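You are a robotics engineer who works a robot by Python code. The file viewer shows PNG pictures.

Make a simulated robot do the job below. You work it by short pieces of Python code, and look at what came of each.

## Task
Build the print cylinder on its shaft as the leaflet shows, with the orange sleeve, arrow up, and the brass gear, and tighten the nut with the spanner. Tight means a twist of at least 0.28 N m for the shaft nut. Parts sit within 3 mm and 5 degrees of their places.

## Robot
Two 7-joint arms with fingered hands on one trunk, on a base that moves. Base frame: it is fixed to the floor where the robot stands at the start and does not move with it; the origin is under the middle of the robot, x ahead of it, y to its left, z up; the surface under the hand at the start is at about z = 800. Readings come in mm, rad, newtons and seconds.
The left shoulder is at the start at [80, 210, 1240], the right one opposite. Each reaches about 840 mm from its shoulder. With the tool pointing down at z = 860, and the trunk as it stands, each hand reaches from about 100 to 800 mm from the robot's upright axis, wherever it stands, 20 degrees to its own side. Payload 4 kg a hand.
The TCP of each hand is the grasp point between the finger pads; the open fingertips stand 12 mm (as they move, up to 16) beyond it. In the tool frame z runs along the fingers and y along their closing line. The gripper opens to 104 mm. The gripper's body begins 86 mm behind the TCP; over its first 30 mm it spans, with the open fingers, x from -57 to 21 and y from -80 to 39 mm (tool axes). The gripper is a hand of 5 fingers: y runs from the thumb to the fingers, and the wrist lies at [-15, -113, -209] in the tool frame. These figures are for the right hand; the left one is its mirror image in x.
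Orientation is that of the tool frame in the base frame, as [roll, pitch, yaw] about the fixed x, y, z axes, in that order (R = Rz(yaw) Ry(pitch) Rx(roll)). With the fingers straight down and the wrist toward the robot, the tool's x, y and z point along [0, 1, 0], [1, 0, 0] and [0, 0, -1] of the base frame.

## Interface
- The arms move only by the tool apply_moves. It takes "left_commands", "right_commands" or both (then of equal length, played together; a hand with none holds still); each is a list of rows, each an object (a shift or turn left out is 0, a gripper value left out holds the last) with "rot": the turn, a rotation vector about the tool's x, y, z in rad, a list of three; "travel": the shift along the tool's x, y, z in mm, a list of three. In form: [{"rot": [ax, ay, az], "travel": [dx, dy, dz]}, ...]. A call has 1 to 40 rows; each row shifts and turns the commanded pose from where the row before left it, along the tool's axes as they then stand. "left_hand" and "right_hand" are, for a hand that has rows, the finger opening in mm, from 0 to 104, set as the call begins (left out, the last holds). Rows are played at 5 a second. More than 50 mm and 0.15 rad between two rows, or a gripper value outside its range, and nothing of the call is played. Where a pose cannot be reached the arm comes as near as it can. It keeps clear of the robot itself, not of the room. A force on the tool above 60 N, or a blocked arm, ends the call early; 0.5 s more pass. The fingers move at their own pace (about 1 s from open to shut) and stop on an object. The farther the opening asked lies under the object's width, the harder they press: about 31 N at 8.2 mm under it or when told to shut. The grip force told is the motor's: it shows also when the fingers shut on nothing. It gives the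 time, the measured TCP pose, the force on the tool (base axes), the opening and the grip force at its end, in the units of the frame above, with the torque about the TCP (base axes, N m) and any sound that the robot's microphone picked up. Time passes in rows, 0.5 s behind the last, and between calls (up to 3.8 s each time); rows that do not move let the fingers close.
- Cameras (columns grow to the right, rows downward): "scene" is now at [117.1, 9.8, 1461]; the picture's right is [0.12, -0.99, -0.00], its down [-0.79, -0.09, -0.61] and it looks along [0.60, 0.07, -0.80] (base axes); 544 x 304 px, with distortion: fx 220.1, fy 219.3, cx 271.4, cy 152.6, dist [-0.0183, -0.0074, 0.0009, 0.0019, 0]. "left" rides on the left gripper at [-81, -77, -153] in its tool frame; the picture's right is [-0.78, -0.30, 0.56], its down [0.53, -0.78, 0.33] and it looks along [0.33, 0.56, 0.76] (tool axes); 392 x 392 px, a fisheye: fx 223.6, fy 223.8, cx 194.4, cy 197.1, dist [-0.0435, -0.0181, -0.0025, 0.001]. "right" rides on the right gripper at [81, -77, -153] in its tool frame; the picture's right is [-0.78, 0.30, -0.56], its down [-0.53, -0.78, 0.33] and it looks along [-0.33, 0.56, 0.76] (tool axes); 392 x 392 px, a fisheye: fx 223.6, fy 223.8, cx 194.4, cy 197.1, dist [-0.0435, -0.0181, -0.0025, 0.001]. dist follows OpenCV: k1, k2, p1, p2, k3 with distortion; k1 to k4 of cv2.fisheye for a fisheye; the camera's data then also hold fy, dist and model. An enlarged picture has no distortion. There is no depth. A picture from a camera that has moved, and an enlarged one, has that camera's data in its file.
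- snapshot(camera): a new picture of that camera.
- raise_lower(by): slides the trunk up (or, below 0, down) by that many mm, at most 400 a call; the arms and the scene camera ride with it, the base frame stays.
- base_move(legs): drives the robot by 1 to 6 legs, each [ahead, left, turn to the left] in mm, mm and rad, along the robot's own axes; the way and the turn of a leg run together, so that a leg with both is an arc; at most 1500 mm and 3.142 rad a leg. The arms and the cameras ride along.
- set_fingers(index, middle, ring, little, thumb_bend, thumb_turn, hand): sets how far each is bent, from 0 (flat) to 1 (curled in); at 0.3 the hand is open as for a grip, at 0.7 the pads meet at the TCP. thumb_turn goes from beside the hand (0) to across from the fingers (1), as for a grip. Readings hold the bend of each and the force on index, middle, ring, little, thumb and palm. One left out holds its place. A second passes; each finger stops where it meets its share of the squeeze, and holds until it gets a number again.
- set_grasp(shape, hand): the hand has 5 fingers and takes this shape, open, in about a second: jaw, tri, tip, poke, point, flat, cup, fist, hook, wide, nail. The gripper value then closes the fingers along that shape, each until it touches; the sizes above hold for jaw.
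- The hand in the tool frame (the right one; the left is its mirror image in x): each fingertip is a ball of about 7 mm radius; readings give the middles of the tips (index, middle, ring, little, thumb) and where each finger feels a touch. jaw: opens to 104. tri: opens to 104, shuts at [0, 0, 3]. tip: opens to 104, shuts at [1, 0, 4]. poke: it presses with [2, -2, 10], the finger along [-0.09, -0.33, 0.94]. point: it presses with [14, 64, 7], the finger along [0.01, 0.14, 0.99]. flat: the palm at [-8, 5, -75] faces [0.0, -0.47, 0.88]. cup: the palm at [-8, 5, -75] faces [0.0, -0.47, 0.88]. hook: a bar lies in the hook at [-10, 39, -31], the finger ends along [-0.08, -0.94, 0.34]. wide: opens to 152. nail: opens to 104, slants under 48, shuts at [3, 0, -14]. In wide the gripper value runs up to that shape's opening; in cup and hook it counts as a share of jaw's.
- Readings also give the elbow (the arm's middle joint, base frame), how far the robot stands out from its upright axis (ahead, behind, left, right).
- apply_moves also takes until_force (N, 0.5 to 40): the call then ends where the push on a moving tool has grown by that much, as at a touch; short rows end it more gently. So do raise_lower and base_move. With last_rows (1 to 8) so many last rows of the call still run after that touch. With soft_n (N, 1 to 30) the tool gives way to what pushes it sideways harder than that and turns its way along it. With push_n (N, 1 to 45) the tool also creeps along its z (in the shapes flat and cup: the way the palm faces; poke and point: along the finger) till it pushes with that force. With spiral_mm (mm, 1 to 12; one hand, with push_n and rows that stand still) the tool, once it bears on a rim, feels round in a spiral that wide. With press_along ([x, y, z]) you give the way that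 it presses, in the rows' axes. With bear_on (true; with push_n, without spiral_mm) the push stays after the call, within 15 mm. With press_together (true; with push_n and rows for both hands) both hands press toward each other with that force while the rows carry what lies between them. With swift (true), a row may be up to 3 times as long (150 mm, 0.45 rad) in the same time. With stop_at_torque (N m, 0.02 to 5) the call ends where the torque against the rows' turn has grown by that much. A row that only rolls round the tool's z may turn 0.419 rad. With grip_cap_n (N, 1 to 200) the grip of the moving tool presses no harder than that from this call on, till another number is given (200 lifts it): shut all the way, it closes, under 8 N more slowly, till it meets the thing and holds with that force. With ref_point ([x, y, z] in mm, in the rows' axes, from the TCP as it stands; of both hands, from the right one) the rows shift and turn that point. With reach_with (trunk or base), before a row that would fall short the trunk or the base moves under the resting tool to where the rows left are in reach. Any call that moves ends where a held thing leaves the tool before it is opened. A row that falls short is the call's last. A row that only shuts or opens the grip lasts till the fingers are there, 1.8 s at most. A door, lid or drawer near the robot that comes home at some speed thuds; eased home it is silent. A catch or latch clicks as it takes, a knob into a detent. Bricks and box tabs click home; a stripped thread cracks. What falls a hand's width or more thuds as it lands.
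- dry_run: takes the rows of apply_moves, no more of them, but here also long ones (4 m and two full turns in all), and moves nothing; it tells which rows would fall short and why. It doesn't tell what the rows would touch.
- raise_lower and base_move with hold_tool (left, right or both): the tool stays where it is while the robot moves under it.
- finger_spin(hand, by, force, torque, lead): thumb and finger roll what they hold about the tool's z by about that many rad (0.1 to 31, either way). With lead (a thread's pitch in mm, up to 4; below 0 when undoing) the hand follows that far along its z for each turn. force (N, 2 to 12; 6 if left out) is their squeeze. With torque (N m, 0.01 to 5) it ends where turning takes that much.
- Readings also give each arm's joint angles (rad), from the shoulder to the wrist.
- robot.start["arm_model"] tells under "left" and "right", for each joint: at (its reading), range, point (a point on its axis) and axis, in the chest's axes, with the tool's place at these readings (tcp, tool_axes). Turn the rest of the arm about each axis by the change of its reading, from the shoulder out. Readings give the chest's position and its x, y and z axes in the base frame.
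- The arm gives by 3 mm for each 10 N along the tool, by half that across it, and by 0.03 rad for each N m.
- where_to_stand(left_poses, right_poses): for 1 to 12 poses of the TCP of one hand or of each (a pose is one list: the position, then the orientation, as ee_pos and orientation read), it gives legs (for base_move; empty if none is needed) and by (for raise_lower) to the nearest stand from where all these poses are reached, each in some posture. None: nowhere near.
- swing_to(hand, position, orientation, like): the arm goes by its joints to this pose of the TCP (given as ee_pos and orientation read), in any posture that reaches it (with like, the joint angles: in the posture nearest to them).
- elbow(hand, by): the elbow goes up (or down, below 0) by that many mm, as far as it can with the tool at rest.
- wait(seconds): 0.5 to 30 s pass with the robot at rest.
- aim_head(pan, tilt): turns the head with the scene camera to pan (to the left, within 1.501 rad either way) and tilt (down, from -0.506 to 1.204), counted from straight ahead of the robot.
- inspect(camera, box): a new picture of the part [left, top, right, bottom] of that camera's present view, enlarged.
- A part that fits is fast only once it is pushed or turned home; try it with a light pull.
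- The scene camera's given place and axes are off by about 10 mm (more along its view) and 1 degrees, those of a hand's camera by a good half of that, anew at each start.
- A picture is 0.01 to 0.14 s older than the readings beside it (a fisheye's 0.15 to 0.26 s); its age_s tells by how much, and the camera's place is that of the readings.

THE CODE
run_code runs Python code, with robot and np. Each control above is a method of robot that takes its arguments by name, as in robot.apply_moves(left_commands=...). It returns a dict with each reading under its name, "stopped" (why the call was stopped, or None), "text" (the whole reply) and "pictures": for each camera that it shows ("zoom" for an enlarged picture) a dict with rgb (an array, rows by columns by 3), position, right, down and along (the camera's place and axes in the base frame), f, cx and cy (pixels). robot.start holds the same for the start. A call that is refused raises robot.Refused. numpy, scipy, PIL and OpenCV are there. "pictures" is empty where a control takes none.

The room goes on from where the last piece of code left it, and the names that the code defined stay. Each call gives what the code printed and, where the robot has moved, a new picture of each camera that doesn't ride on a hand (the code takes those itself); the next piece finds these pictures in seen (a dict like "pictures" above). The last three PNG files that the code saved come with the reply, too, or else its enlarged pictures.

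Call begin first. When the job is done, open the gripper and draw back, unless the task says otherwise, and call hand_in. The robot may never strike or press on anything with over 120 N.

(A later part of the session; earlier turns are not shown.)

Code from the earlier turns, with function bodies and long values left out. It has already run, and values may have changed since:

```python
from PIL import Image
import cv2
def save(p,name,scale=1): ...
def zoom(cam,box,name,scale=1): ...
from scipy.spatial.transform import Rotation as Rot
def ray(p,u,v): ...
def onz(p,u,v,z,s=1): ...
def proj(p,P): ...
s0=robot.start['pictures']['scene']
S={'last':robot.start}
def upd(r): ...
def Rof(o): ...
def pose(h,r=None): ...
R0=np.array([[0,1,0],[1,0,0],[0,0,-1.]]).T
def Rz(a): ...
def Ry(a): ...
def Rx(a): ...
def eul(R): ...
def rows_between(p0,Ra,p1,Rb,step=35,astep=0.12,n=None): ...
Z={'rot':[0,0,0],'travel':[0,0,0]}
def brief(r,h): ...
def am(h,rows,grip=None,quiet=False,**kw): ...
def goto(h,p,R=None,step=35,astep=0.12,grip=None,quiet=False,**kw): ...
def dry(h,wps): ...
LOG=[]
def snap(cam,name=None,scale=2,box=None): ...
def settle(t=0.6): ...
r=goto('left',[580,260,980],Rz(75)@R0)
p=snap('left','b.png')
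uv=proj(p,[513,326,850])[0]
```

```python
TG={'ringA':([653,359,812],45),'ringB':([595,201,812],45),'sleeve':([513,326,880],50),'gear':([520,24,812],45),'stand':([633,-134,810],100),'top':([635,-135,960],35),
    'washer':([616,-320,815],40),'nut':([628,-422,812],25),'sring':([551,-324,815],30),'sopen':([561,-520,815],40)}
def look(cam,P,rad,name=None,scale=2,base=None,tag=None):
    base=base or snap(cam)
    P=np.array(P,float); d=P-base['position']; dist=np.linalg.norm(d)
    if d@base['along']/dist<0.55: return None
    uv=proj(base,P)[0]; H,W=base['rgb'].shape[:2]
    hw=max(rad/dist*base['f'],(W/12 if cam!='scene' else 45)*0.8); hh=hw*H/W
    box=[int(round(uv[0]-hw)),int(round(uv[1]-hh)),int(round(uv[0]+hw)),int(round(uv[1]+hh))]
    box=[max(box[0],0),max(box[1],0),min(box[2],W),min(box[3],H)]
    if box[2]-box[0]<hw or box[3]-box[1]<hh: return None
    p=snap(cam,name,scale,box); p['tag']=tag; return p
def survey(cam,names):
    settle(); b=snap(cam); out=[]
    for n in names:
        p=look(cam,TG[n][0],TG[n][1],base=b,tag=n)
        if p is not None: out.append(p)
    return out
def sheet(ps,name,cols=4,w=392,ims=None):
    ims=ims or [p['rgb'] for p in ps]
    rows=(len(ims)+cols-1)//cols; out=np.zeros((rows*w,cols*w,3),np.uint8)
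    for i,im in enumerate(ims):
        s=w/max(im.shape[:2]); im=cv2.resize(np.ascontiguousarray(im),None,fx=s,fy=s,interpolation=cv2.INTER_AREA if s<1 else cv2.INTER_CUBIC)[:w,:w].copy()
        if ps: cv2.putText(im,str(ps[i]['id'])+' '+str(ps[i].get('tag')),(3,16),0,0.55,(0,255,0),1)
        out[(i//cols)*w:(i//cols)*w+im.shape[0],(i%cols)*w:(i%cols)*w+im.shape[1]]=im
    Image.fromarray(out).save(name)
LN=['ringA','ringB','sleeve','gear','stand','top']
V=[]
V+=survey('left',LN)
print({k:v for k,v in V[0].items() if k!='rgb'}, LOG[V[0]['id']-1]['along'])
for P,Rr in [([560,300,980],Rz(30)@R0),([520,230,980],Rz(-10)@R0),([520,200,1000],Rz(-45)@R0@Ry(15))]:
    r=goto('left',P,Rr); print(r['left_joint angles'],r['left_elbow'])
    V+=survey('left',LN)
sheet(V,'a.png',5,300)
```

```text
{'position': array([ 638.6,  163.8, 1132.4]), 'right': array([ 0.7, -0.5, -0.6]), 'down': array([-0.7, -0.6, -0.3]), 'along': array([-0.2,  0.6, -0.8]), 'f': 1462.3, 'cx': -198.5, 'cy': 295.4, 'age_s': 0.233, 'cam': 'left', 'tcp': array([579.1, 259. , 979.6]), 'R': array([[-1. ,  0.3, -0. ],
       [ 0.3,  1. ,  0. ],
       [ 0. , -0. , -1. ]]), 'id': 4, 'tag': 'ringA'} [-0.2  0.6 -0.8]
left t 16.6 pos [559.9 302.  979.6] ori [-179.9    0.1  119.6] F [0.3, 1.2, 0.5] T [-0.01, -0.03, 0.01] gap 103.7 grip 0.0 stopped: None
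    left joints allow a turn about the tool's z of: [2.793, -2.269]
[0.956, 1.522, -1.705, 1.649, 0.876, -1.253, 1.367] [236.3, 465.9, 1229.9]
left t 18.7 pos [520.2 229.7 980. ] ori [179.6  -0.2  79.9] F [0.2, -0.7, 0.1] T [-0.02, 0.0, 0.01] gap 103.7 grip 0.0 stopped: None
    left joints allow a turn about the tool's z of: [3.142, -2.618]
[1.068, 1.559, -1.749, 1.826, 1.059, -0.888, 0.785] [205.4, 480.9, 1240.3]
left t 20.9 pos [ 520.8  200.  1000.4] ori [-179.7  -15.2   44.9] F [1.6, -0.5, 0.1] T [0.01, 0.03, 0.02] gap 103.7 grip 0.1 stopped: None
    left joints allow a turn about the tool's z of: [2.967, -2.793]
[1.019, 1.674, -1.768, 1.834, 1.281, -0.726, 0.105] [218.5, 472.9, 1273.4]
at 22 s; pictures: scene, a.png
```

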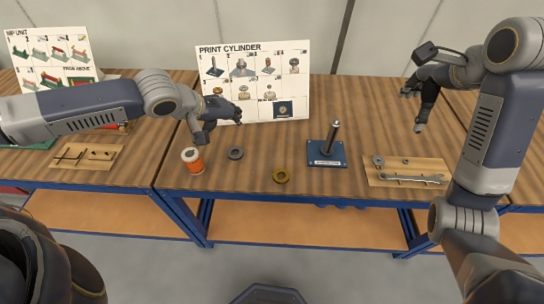

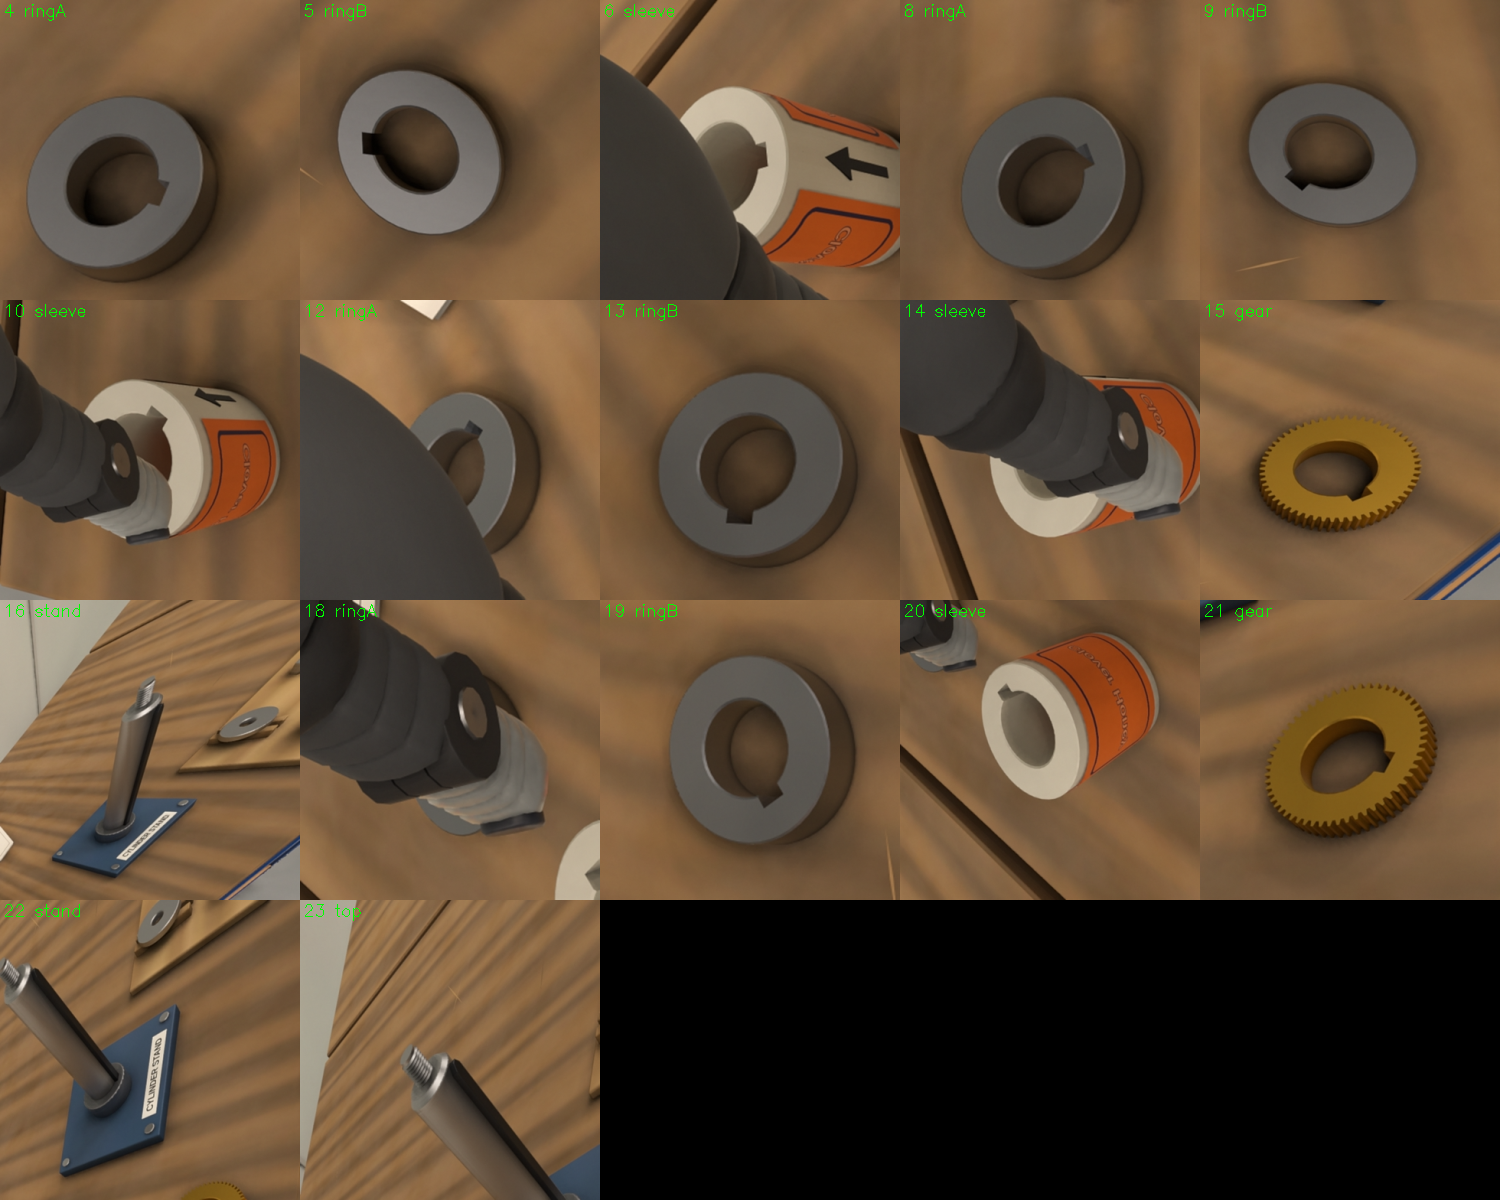

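```python
RN=['gear','stand','top','washer','nut','sring','sopen']
TG['top']=([635,-135,965],35)
W=[]
for P,Rr in [([570,-250,1060],R0),([600,-270,1020],Rz(-40)@R0),([620,-220,1040],Rz(40)@R0@Ry(-10)),([640,-110,1060],Rz(70)@R0),([600,-330,1040],Rz(30)@R0),([580,-420,950],Rz(30)@R0),([560,-470,940],Rz(-25)@R0)]:
    r=goto('right',P,Rr); print(r['right_joint angles'],r['right_elbow'])
    W+=survey('right',RN)
sheet(W[:24],'a.png',6,260); sheet(W[24:],'b.png',6,260)
```

```text
right t 22.6 pos [ 570.4 -251.5 1061.7] ori [-179.9   -0.1   90.1] F [-1.0, 0.7, 0.1] T [-0.03, -0.05, -0.04] gap 98.7 grip 0.1 stopped: None
    right joints allow a turn about the tool's z of: [2.443, -2.094]
[0.426, 0.883, -0.38, 1.641, 0.347, -1.796, 0.119] [274.7, -308.7, 1032.3]
right t 24.7 pos [ 598.7 -269.1 1017.8] ori [-180.     0.1   49.7] F [0.5, 0.0, -0.1] T [0.0, 0.01, 0.02] gap 98.7 grip 0.0 stopped: None
    right joints allow a turn about the tool's z of: [1.571, -2.618]
[0.274, 0.862, -0.424, 1.466, -0.129, -1.801, 0.733] [285.4, -275.8, 1026.8]
right t 28.1 pos [ 620.4 -222.1 1038.8] ori [179.8  10.3 130.1] F [0.8, 0.3, 0.0] T [0.03, 0.0, -0.01] gap 98.7 grip 0.0 stopped: None
    right joints allow a turn about the tool's z of: [2.967, -1.396]
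[0.445, 0.967, -0.471, 1.363, 0.686, -1.569, -0.55] [289.7, -320.9, 1051.3]
right t 30.2 pos [ 641.6 -110.4 1059.8] ori [-179.6   -0.1  160. ] F [-0.9, 0.2, -0.9] T [0.02, 0.04, 0.01] gap 98.7 grip 0.1 stopped: None
    right joints allow a turn about the tool's z of: [2.793, -0.524]
[0.185, 1.26, -0.424, 0.819, 0.998, -1.651, -0.922] [354.8, -268.4, 1132.7]
right t 32.7 pos [ 597.1 -329.4 1039.6] ori [179.5  -0.3 120.4] F [0.0, -0.8, 0.6] T [0.02, 0.0, 0.02] gap 98.7 grip 0.0 stopped: None
    right joints allow a turn about the tool's z of: [2.793, -1.222]
[0.623, 0.998, -0.346, 1.246, 0.789, -1.665, -0.592] [269.7, -354.6, 1063.7]
right t 34.6 pos [ 582.1 -417.7  946.7] ori [180.    0.1 120.1] F [0.3, 0.5, 0.5] T [0.03, 0.02, -0.01] gap 98.7 grip 0.1 stopped: None
    right joints allow a turn about the tool's z of: [2.967, -0.873]
[0.757, 0.902, -0.319, 1.045, 0.796, -1.522, -0.911] [239.1, -366.5, 1039.9]
right t 37.4 pos [ 558.7 -471.3  940.8] ori [-179.9   -0.2   64.6] F [-0.4, -0.7, 1.1] T [-0.03, 0.03, 0.01] gap 98.7 grip 0.0 stopped: None
    right joints allow a turn about the tool's z of: [2.094, -1.571]
[0.752, 0.705, -0.312, 1.365, 0.209, -1.389, 0.031] [207.2, -338.2, 999.3]
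at 38 s; pictures: scene, a.png, b.png
```

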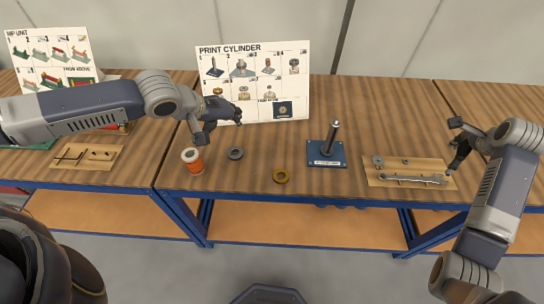

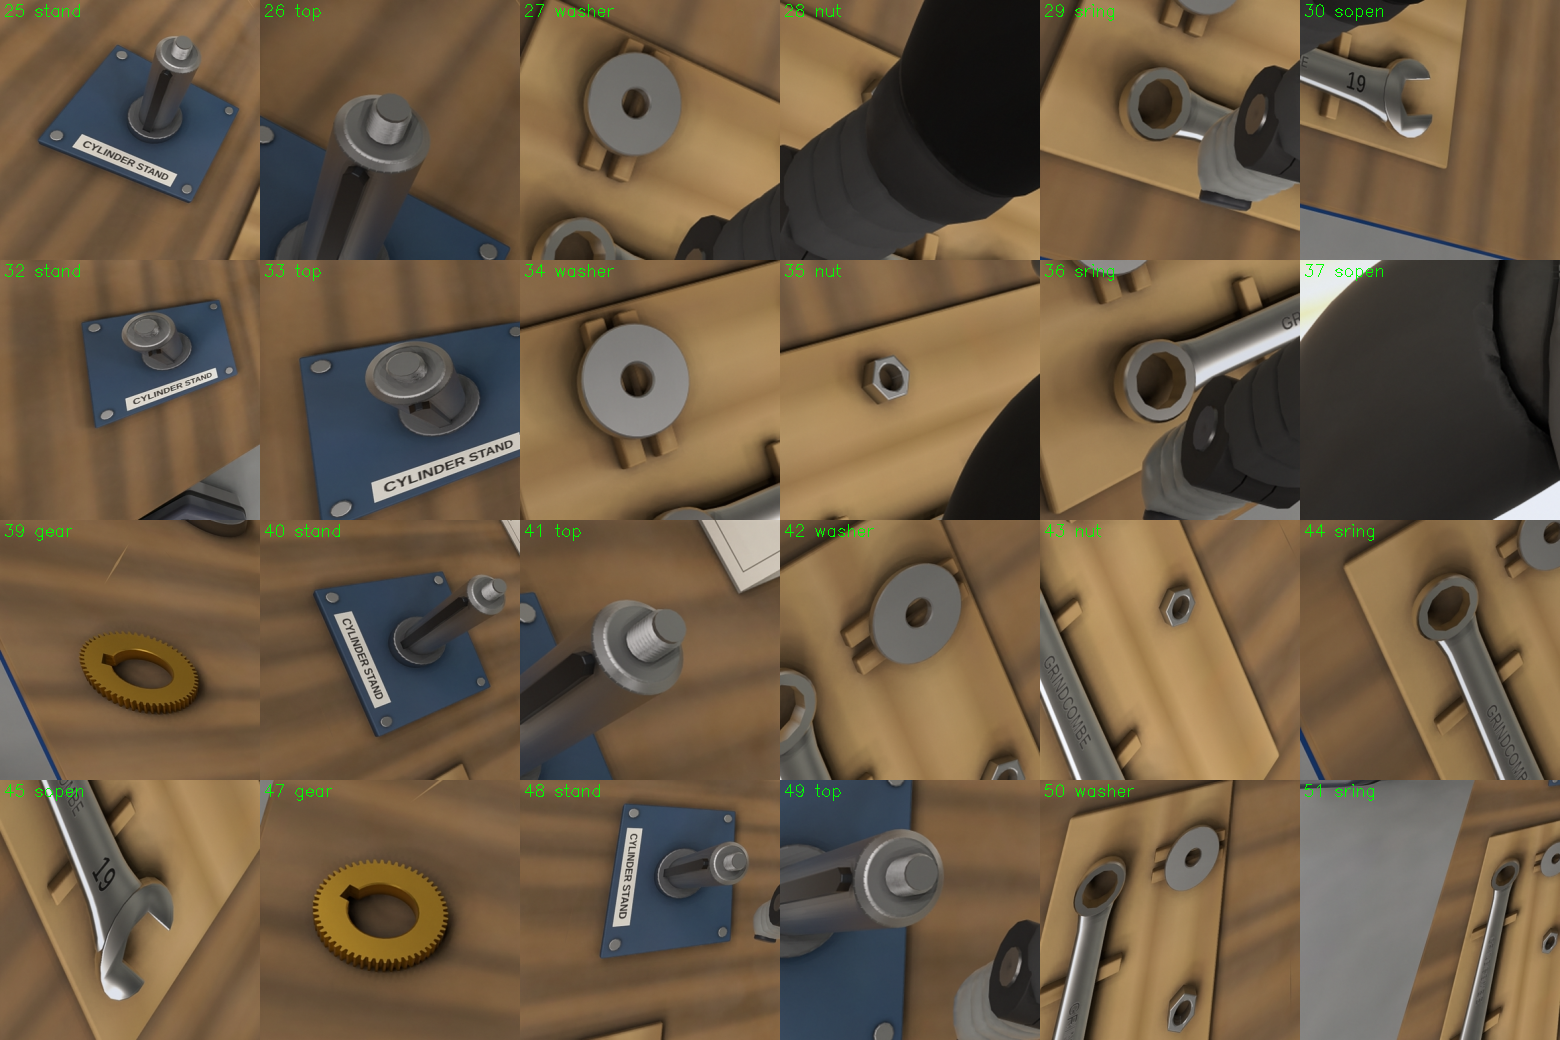

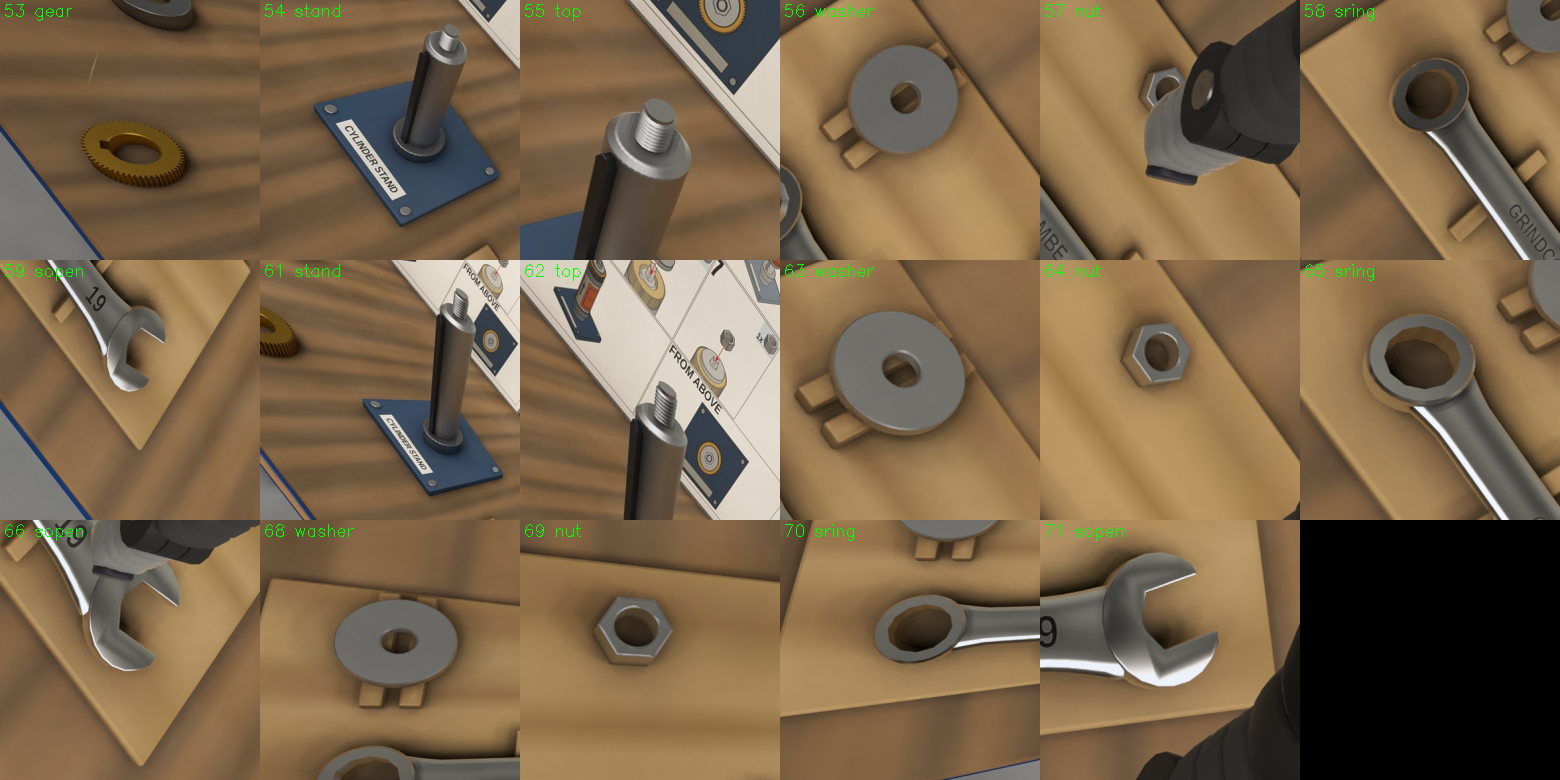

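```python
V2=[]
for P,Rr in [([540,90,1040],Rz(-10)@R0),([570,-10,1060],R0),([600,0,1030],Rz(35)@R0),([620,-40,1040],Rz(-40)@R0@Ry(10)),([640,-130,1070],Rz(-70)@R0),([560,60,1000],Rz(-20)@R0@Ry(-25))]:
    r=goto('left',P,Rr); print(r['left_joint angles'],r['left_elbow'])
    V2+=survey('left',['ringB','gear','stand','top','washer'])
sheet(V2,'a.png',6,260)
```

```text
left t 40.4 pos [ 539.2   91.3 1042.3] ori [-179.8    0.2   80.2] F [0.0, -0.3, 0.0] T [0.0, -0.02, -0.02] gap 103.7 grip 0.1 stopped: None
    left joints allow a turn about the tool's z of: [2.618, -2.618]
[0.634, 1.689, -1.623, 1.738, 1.124, -1.136, 1.07] [308.0, 403.5, 1277.0]
left t 42.3 pos [ 568.8  -10.1 1057.7] ori [179.8  -0.1  89.7] F [0.0, 0.5, 0.2] T [0.02, 0.0, -0.01] gap 103.7 grip 0.1 stopped: None
    left joints allow a turn about the tool's z of: [2.269, -1.571]
[0.216, 1.709, -1.637, 1.443, 1.089, -1.319, 1.312] [367.1, 292.9, 1285.1]
left t 44.6 pos [ 600.4    0.6 1030.7] ori [179.7  -0.1 125. ] F [-0.1, -0.1, 0.0] T [0.01, 0.03, 0.02] gap 103.7 grip 0.1 stopped: None
    left joints allow a turn about the tool's z of: [2.618, -0.873]
[-0.019, 1.651, -1.714, 1.101, 1.065, -1.587, 1.744] [377.1, 222.6, 1269.4]
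left t 47.9 pos [ 621.8  -40.8 1040.8] ori [180.   -9.9  49.9] F [0.2, 0.4, -0.9] T [-0.02, -0.01, 0.01] gap 103.7 grip 0.1 stopped: None
    left joints allow a turn about the tool's z of: [1.222, -1.92]
[0.169, 1.639, -1.628, 1.169, 1.276, -0.979, 0.36] [370.9, 277.3, 1258.2]
left t 50.0 pos [ 639.8 -128.5 1070.7] ori [-180.     0.    20.1] F [-0.4, 0.3, 0.4] T [0.03, 0.0, 0.01] gap 103.7 grip 0.1 stopped: None
    left joints allow a turn about the tool's z of: [0.175, -1.745]
[-0.197, 1.59, -1.312, 0.424, 1.726, -1.166, -0.668] [378.2, 169.4, 1240.5]
left t 53.0 pos [ 559.6   59.9 1000.6] ori [-179.9   24.8   69.7] F [-0.2, -0.6, 0.1] T [0.0, -0.01, -0.01] gap 103.7 grip 0.1 stopped: None
    left joints allow a turn about the tool's z of: [1.92, -2.443]
[0.73, 1.381, -1.567, 1.517, 1.449, -0.805, 0.552] [284.7, 423.1, 1184.0]
at 54 s; pictures: scene, a.png
```

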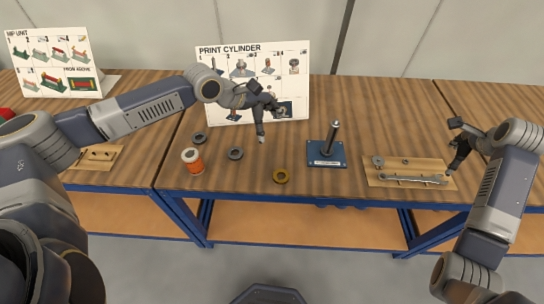

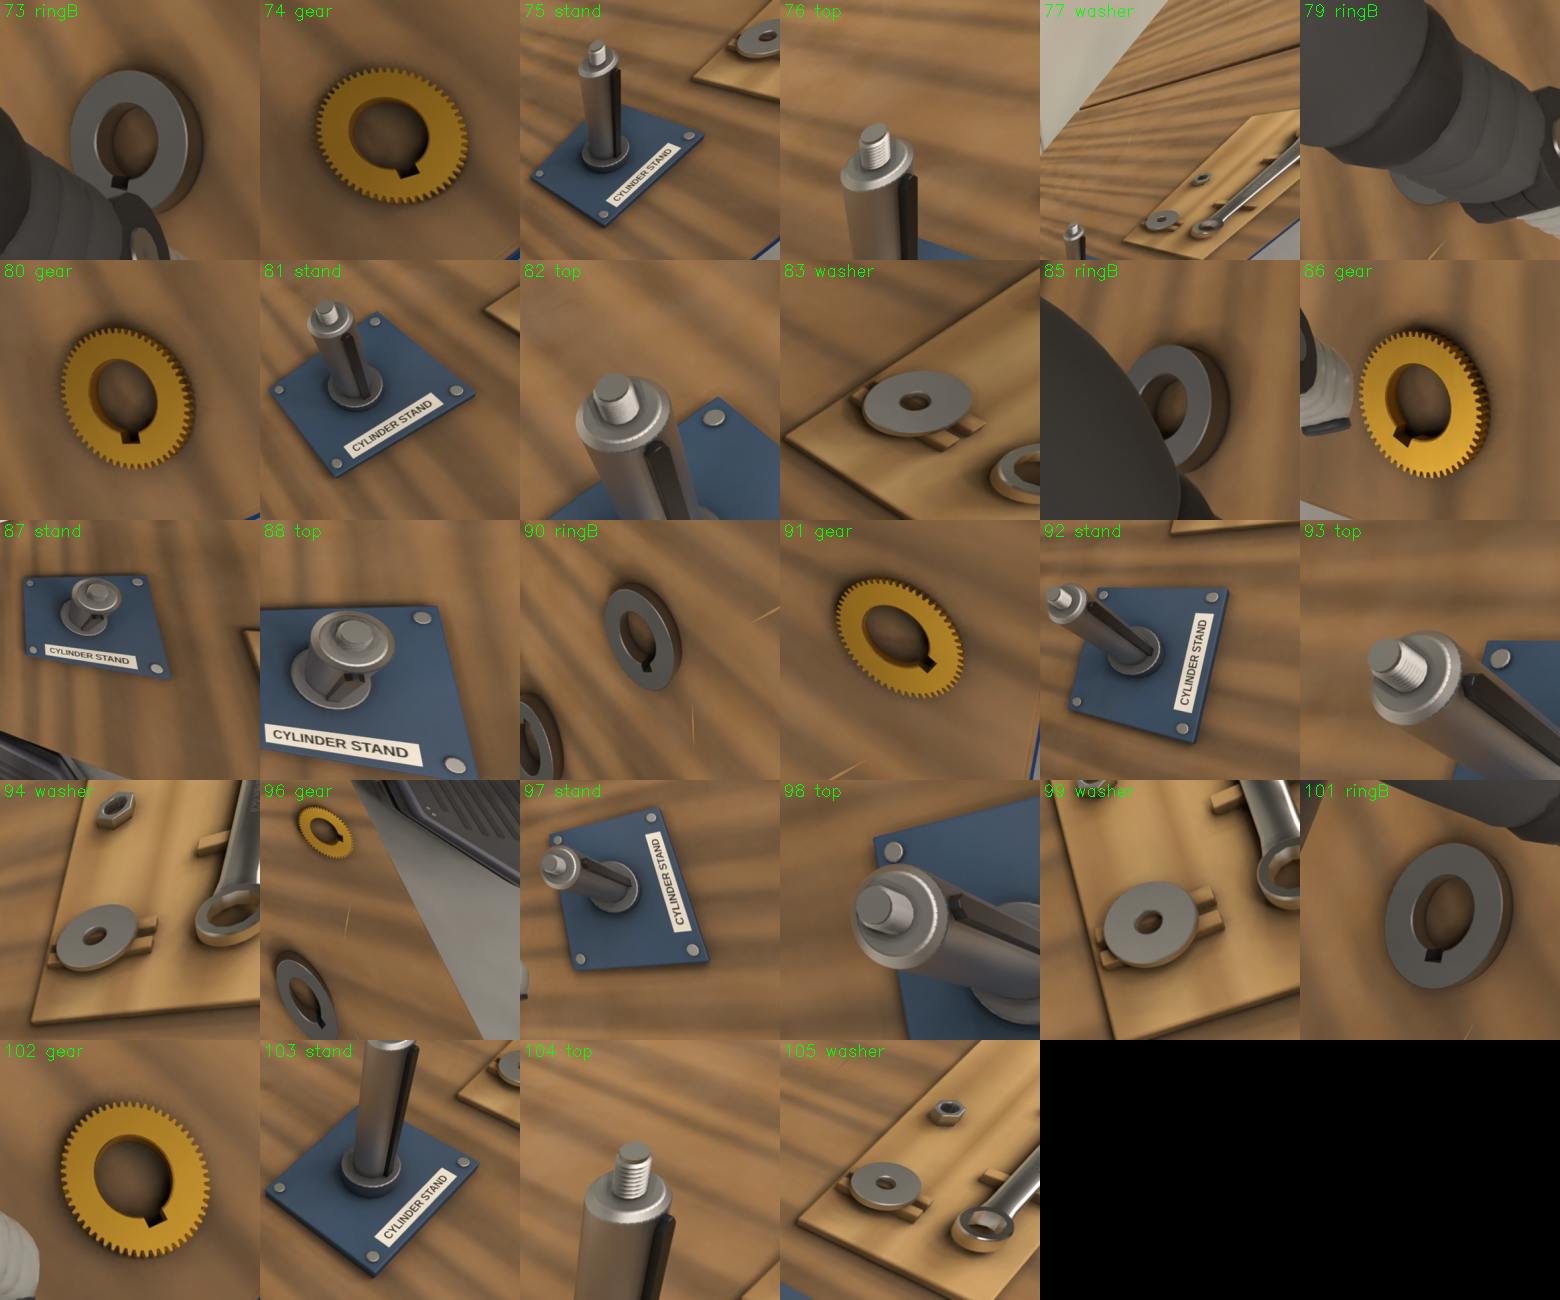

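```python
from scipy.optimize import least_squares
from scipy import ndimage as ndi
CAL={'left':np.zeros(6),'right':np.zeros(6)}
def cor(p,cal=None):
    q=dict(p)
    if p['cam']=='scene': return q
    c=(cal or CAL)[p['cam']]; R=p['R']
    D=R@Rot.from_rotvec(c[3:]*1e-3).as_matrix()@R.T
    q['position']=p['position']+R@c[:3]
    for k in ('right','down','along'): q[k]=D@p[k]
    return q
def rays(p,uv):
    uv=np.atleast_2d(np.array(uv,float))
    d=((uv[:,0]-p['cx'])/p['f'])[:,None]*p['right']+((uv[:,1]-p['cy'])/p['f'])[:,None]*p['down']+p['along']
    return d/np.linalg.norm(d,axis=1)[:,None]
def onplane(p,uv,z):
    d=rays(p,uv); return p['position']+d*((z-p['position'][2])/d[:,2])[:,None]
def bigblob(m):
    l,n=ndi.label(m)
    if n==0: return None
    s=ndi.sum(m,l,range(1,n+1)); return l==(1+np.argmax(s))
ALL=V+W+V2
pts={} # name -> list of (id,u,v)
ims=[];ps=[]
RIV={'r0':[678,-70],'r1':[687,-191],'r2':[587,-196],'r3':[579,-76]}
for p in ALL:
    if p['tag']!='stand': continue
    im=p['rgb'].astype(float); vis=p['rgb'].copy()
    blue=(im[...,2]-im[...,0]>22)
    bl=bigblob(ndi.binary_opening(blue)); filled=ndi.binary_fill_holes(bl)
    holes=filled&~bl; l,n=ndi.label(holes)
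    g=im[...,0]
    for i in range(1,n+1):
        m=l==i; a=m.sum()
        if a<25: continue
        yy,xx=np.nonzero(m); P=onplane(p,[xx.mean(),yy.mean()],808)[0]
        for k,c in RIV.items():
            if np.linalg.norm(P[:2]-c)<13 and a<900:
                md=ndi.binary_dilation(m,iterations=2); hi=np.percentile(g[m],65); lo=np.median(g[ndi.binary_dilation(md,iterations=2)&~md])
                w=np.clip((g-lo)/(hi-lo),0,1)*md; w=np.clip((w-0.5)*2.5,0,1)
                cy,cx=ndi.center_of_mass(w); pts.setdefault(k,[]).append((p['id'],cx,cy)); cv2.circle(vis,(int(cx+.5),int(cy+.5)),2,(255,0,0),-1)
        if np.linalg.norm(P[:2]-[582,-136])<15 and a>500:
            md=ndi.binary_dilation(m,iterations=2); thr=(np.percentile(g[m],80)+np.median(g[bl]))/2
            up=cv2.resize(g*md,None,fx=4,fy=4,interpolation=cv2.INTER_LINEAR)>thr
            c=max(cv2.findContours(up.astype(np.uint8),cv2.RETR_EXTERNAL,cv2.CHAIN_APPROX_NONE)[0],key=len)[:,0]
            c=(c+.5)/4-.5
            Q=onplane(p,c,808)[:,:2]; rect=cv2.boxPoints(cv2.minAreaRect(Q.astype(np.float32)))
            lines=[]
            for j in range(4):
                A,B=rect[j],rect[(j+1)%4]; t=(Q-A)@(B-A)/np.sum((B-A)**2); e=(B-A)/np.linalg.norm(B-A); dd=np.abs((Q-A)@[-e[1],e[0]])
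                s=(t>.15)&(t<.85)&(dd<2); vx,vy,x0,y0=cv2.fitLine(c[s].astype(np.float32),cv2.DIST_HUBER,0,.01,.01)[:,0]
                lines.append(np.cross([x0,y0,1],[x0+vx,y0+vy,1]))
            for j in range(4):
                x=np.cross(lines[j],lines[j-1]); x=x[:2]/x[2]; q=rect[j]-rect.mean(0)
                k='L'+str(int(q[0]-0.06*(-q[1])>0))+str(int(q[1]>0)); pts.setdefault(k,[]).append((p['id'],*x)); cv2.circle(vis,(int(x[0]+.5),int(x[1]+.5)),2,(255,0,0),-1)
    ims.append(vis); ps.append(p)
sheet(ps,'a.png',4,392,ims)
print({k:len(v) for k,v in pts.items()})
circ={}
ims=[];ps=[]
for i,k in [(4,'ringA'),(8,'ringA'),(5,'ringB'),(9,'ringB'),(13,'ringB'),(19,'ringB'),(90,'ringB'),(101,'ringB'),(27,'washer'),(34,'washer'),(42,'washer'),(56,'washer'),(63,'washer'),(68,'washer'),(83,'washer'),(94,'washer'),(99,'washer'),(105,'washer')]:
    p=LOG[i]; im=cv2.GaussianBlur(p['rgb'].astype(float),(0,0),0.7); vis=p['rgb'].copy()
    m=((im[...,0]-im[...,2])/(im[...,0]+1)<0.24)&(im[...,0]>55)
    m=ndi.binary_opening(m,iterations=2); l,n=ndi.label(m)
    uv=proj(p,TG[k][0])[0]; best=min(range(1,n+1),key=lambda j:np.linalg.norm(np.array(ndi.center_of_mass(l==j))[::-1]-uv)+(1e4 if (l==j).sum()<1200 else 0))
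    c=max(cv2.findContours((l==best).astype(np.uint8),cv2.RETR_EXTERNAL,cv2.CHAIN_APPROX_NONE)[0],key=len)[:,0].astype(float)
    c=c[np.linspace(0,len(c)-1,40).astype(int)]; circ.setdefault(k,[]).append((i,c))
    for x in c: cv2.circle(vis,tuple(x.astype(int)),1,(255,0,0),-1)
    ims.append(vis); ps.append(p)
sheet(ps,'b.png',6,260,ims)
```

```text
{'L01': 13, 'L00': 13, 'L10': 13, 'L11': 13, 'r3': 13, 'r0': 5, 'r1': 6, 'r2': 9}
at 54 s; pictures: a.png, b.png
```

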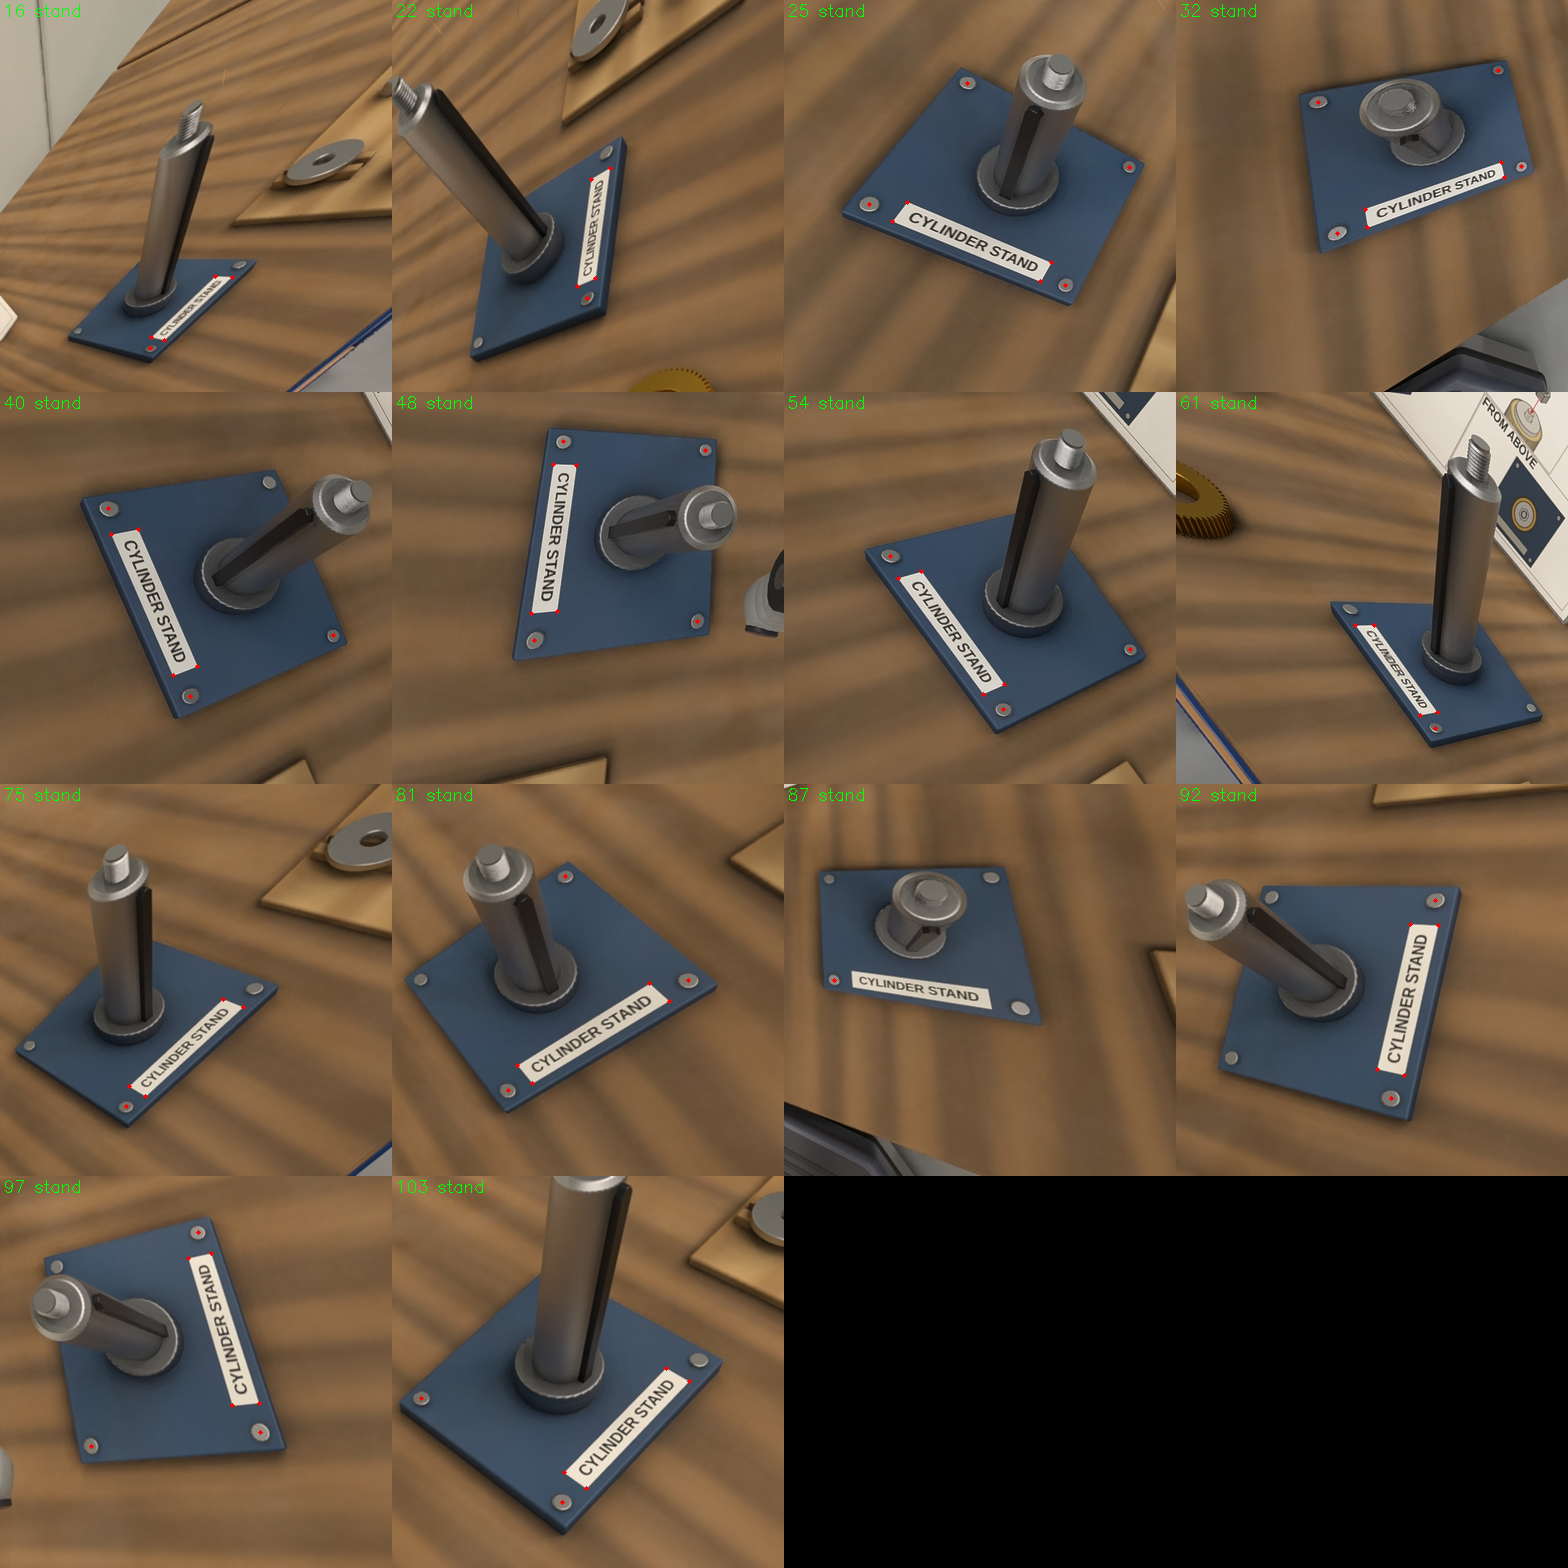

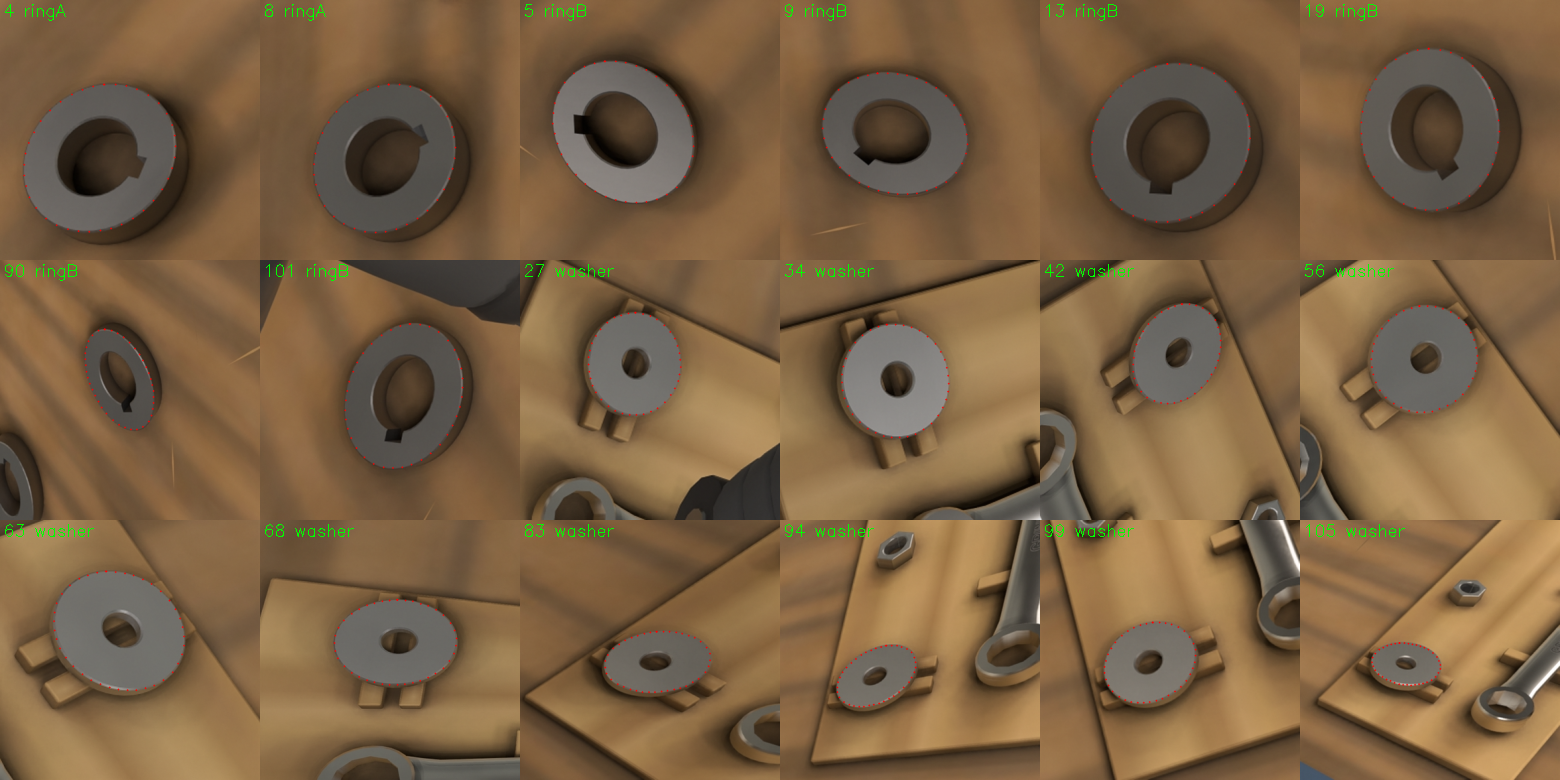

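```python
pts['stud']=[(16,194,106),(25,276,65),(32,217,99),(40,359,101),(48,326,123),(54,289,47),(61,301,49),(75,116,69),(81,97,71),(87,146,107),(92,21,112),(97,47,127)]
def tri(obs,c=True):
    A=np.zeros((3,3));b=np.zeros(3)
    for i,u,v in obs:
        p=cor(LOG[i]) if c else LOG[i]; d=rays(p,[u,v])[0]; M=np.eye(3)-np.outer(d,d); A+=M; b+=M@p['position']
    return np.linalg.solve(A,b)
def pkey(p): return (p['cam'],)+tuple(np.round(p['tcp']/6))
def pj(p,P):
    P=np.atleast_2d(P)-p['position']; z=P@p['along']
    return np.stack([p['f']*(P@p['right'])/z+p['cx'],p['f']*(P@p['down'])/z+p['cy']],1)
def BA(sp=0.35,sr=2.0):
    pn=list(pts); cn=list(circ)
    used=sorted({o[0] for k in pn for o in pts[k]}|{o[0] for k in cn for o in circ[k]})
    grp=[];gi={}
    for i in used:
        for j,(c,t) in enumerate(grp):
            if c==LOG[i]['cam'] and np.linalg.norm(t-LOG[i]['tcp'])<2: gi[i]=j;break
        else: grp.append((LOG[i]['cam'],LOG[i]['tcp'])); gi[i]=len(grp)-1
    x0=np.concatenate([CAL['left'],CAL['right']]+[tri(pts[k]) for k in pn]+[np.r_[TG[k][0],25] for k in cn]+[np.zeros(6*len(grp))])
    n1=12+3*len(pn); n2=n1+4*len(cn)
    def f(x):
        cal={'left':x[:6],'right':x[6:12]}; N=x[n2:].reshape(-1,6); res=[]; C={}
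        for i in used:
            q=cor(LOG[i],cal); n=N[gi[i]]; D=Rot.from_rotvec(n[3:]*1e-3).as_matrix()
            q['position']=q['tcp']+D@(q['position']-q['tcp'])+n[:3]
            for k in('right','down','along'): q[k]=D@q[k]
            C[i]=q
        for j,k in enumerate(pn):
            for i,u,v in pts[k]: res+=list((pj(C[i],x[12+3*j:15+3*j])[0]-[u,v])/(1.2 if k=='stud' else 0.5))
        for j,k in enumerate(cn):
            c=x[n1+4*j:n1+4*j+4]
            for i,uv in circ[k]: res+=list((np.linalg.norm(onplane(C[i],uv,c[2])[:,:2]-c[:2],axis=1)-c[3])/0.6)
        res+=list((N/np.r_[[sp]*3,[sr]*3]).ravel()); res+=list(x[:12]/np.tile([6,6,6,12,12,12],2))
        return np.array(res)
    s=least_squares(f,x0,loss='soft_l1'); x=s.x; sd=np.sqrt(np.diag(np.linalg.inv(s.jac.T@s.jac)))
    print('rms',np.sqrt(np.mean(s.fun**2)))
    CAL['left']=x[:6];CAL['right']=x[6:12]; print(CAL,sd[:12])
    out={}
    for j,k in enumerate(pn): out[k]=x[12+3*j:15+3*j]; print(k,out[k],sd[12+3*j:15+3*j])
    for j,k in enumerate(cn): out[k]=x[n1+4*j:n1+4*j+4]; print(k,out[k],sd[n1+4*j:n1+4*j+4])
    for g,n in zip(grp,x[n2:].reshape(-1,6)): print(g,n)
    return out
np.set_printoptions(precision=2)
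G=BA()
```

```text
rms 0.39628894462441766
{'left': array([ 0.21,  0.9 ,  1.54, -2.12, -5.55, 10.14]), 'right': array([ -2.5 ,  -1.86, -10.1 ,   4.13,  -5.91,  -1.2 ])} [0.55 0.61 1.15 1.83 1.72 1.24 0.78 0.76 1.18 2.19 2.1  1.37]
L01 [576.   -92.29 815.27] [0.33 0.35 1.07]
L00 [ 582.95 -182.1   815.72] [0.35 0.38 1.08]
L10 [ 597.02 -180.99  815.68] [0.36 0.38 1.08]
L11 [590.06 -91.2  815.19] [0.34 0.35 1.07]
r3 [578.58 -77.09 816.33] [0.33 0.35 1.07]
r0 [678.46 -69.21 816.22] [0.48 0.41 1.15]
r1 [ 687.58 -188.94  816.88] [0.6  0.44 1.44]
r2 [ 587.87 -196.76  816.87] [0.37 0.39 1.18]
stud [ 632.8  -132.48  983.51] [0.44 0.37 1.12]
ringA [643.66 356.99 815.9   29.25] [0.61 1.01 2.03 0.17]
ringB [588.49 198.93 817.08  29.08] [0.39 0.34 1.32 0.07]
washer [ 614.88 -314.93  824.94   21.56] [0.43 0.46 1.18 0.05]
('left', array([579.1, 259. , 979.6])) [-0.02  0.07 -0.76 -0.74  0.54 -0.1 ]
('left', array([559.9, 301.5, 979.7])) [-0.12  0.14  0.46  1.31 -0.2  -0.17]
('left', array([520.6, 230. , 980.3])) [ 0.17 -0.36 -0.4   0.69  0.78 -0.16]
('left', array([ 521. ,  200.1, 1000. ])) [ 0.13  0.65  0.14  0.39 -0.75  1.05]
('right', array([ 570.9, -251.3, 1061.8])) [-0.31 -0.62  0.36 -4.    1.01  0.37]
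('right', array([ 598.9, -269.1, 1019.5])) [ 0.11 -0.17  0.08 -2.02 -2.58  0.45]
('right', array([ 620.2, -222.1, 1038.8])) [-0.19 -0.02 -1.26 -0.27  1.76  0.81]
('right', array([ 641.8, -110.5, 1059.5])) [ 0.28 -0.03 -0.08 -0.85 -0.69 -0.44]
('right', array([ 597. , -328.9, 1041.2])) [-0.02 -0.03  0.1  -0.39 -0.74 -0.11]
('right', array([ 582.2, -417.7,  947. ])) [ 0.12  0.12 -0.01  1.6   0.9  -0.96]
('right', array([ 558.8, -471.4,  940.9])) [ 0.2   1.52 -0.    1.45 -0.43 -0.25]
('left', array([ 538.9,   91.1, 1042.2])) [ 0.02  0.07  0.01  0.53 -0.19 -0.02]
('left', array([ 569.9,  -11.5, 1058.4])) [-0.18 -0.26  0.   -1.66  0.75 -0.87]
('left', array([ 599.3,    0.5, 1028.3])) [-0.06  0.08  0.03  0.81  0.6  -0.24]
('left', array([ 621.7,  -41.1, 1040.7])) [-0.01 -0.49  0.2  -4.12 -0.71 -0.17]
('left', array([ 640. , -128.9, 1070.4])) [-0.28  0.09 -0.02  1.27  3.04 -0.35]
('left', array([ 559.5,   60. , 1001.1])) [ 0.08  0.09 -0.02 -1.14 -0.97  1.42]
at 54 s; pictures: none, as the robot has not moved
```

```python
def rectify(p,c,ax1,ax2,half=40,res=5,grid=10,c_=True):
    q=cor(p) if c_ else p; n=int(2*half*res); a=(np.arange(n)+.5)/res-half
    A,B=np.meshgrid(a,a); P=np.array(c,float)+A.reshape(-1,1)*np.array(ax1,float)+B.reshape(-1,1)*np.array(ax2,float)
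    uv=(pj(q,P) if 'dist' not in q else proj(q,P)).astype(np.float32).reshape(n,n,2)
    im=cv2.remap(q['rgb'],uv[...,0],uv[...,1],cv2.INTER_CUBIC); ov=im.copy()
    if grid:
        for g in np.arange(-(half//grid)*grid,half+.01,grid):
            k=int(round((g+half)*res-.5)); col=(255,0,0) if g==0 else (0,255,255)
            cv2.line(ov,(k,0),(k,n),col,1); cv2.line(ov,(0,k),(n,k),col,1)
        im=cv2.addWeighted(im,.65,ov,.35,0)
    return im
def topv(p,c,**k): return rectify(p,c,[0,-1,0],[-1,0,0],**k)   # up=+x, right=-y
def sidev(p,c,**k):
    d=np.array(c)-cor(p)['position']; d[2]=0; d/=np.linalg.norm(d); return rectify(p,c,np.cross(d,[0,0,1]),[0,0,-1],**k)
L=LOG
ids=[(4,G['ringA'][:3]),(8,G['ringA'][:3]),(13,G['ringB'][:3]),(5,G['ringB'][:3]),(74,[519,25,817]),(47,[519,25,817]),(102,[519,25,817]),(21,[519,25,817]),(20,[513,326,890]),(6,[513,326,890]),(10,[513,326,890]),(14,[513,326,890])]
sheet([L[i] for i,c in ids],'a.png',4,400,[topv(L[i],c) for i,c in ids])
SH=np.array([633.0,-132.7])
ids=[(104,960),(23,960),(62,960),(55,960),(103,840),(22,840),(61,840),(54,840)]
sheet([L[i] for i,c in ids],'b.png',4,400,[sidev(L[i],[*SH,z]) for i,z in ids])
```

```text
at 54 s; pictures: a.png, b.png
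```

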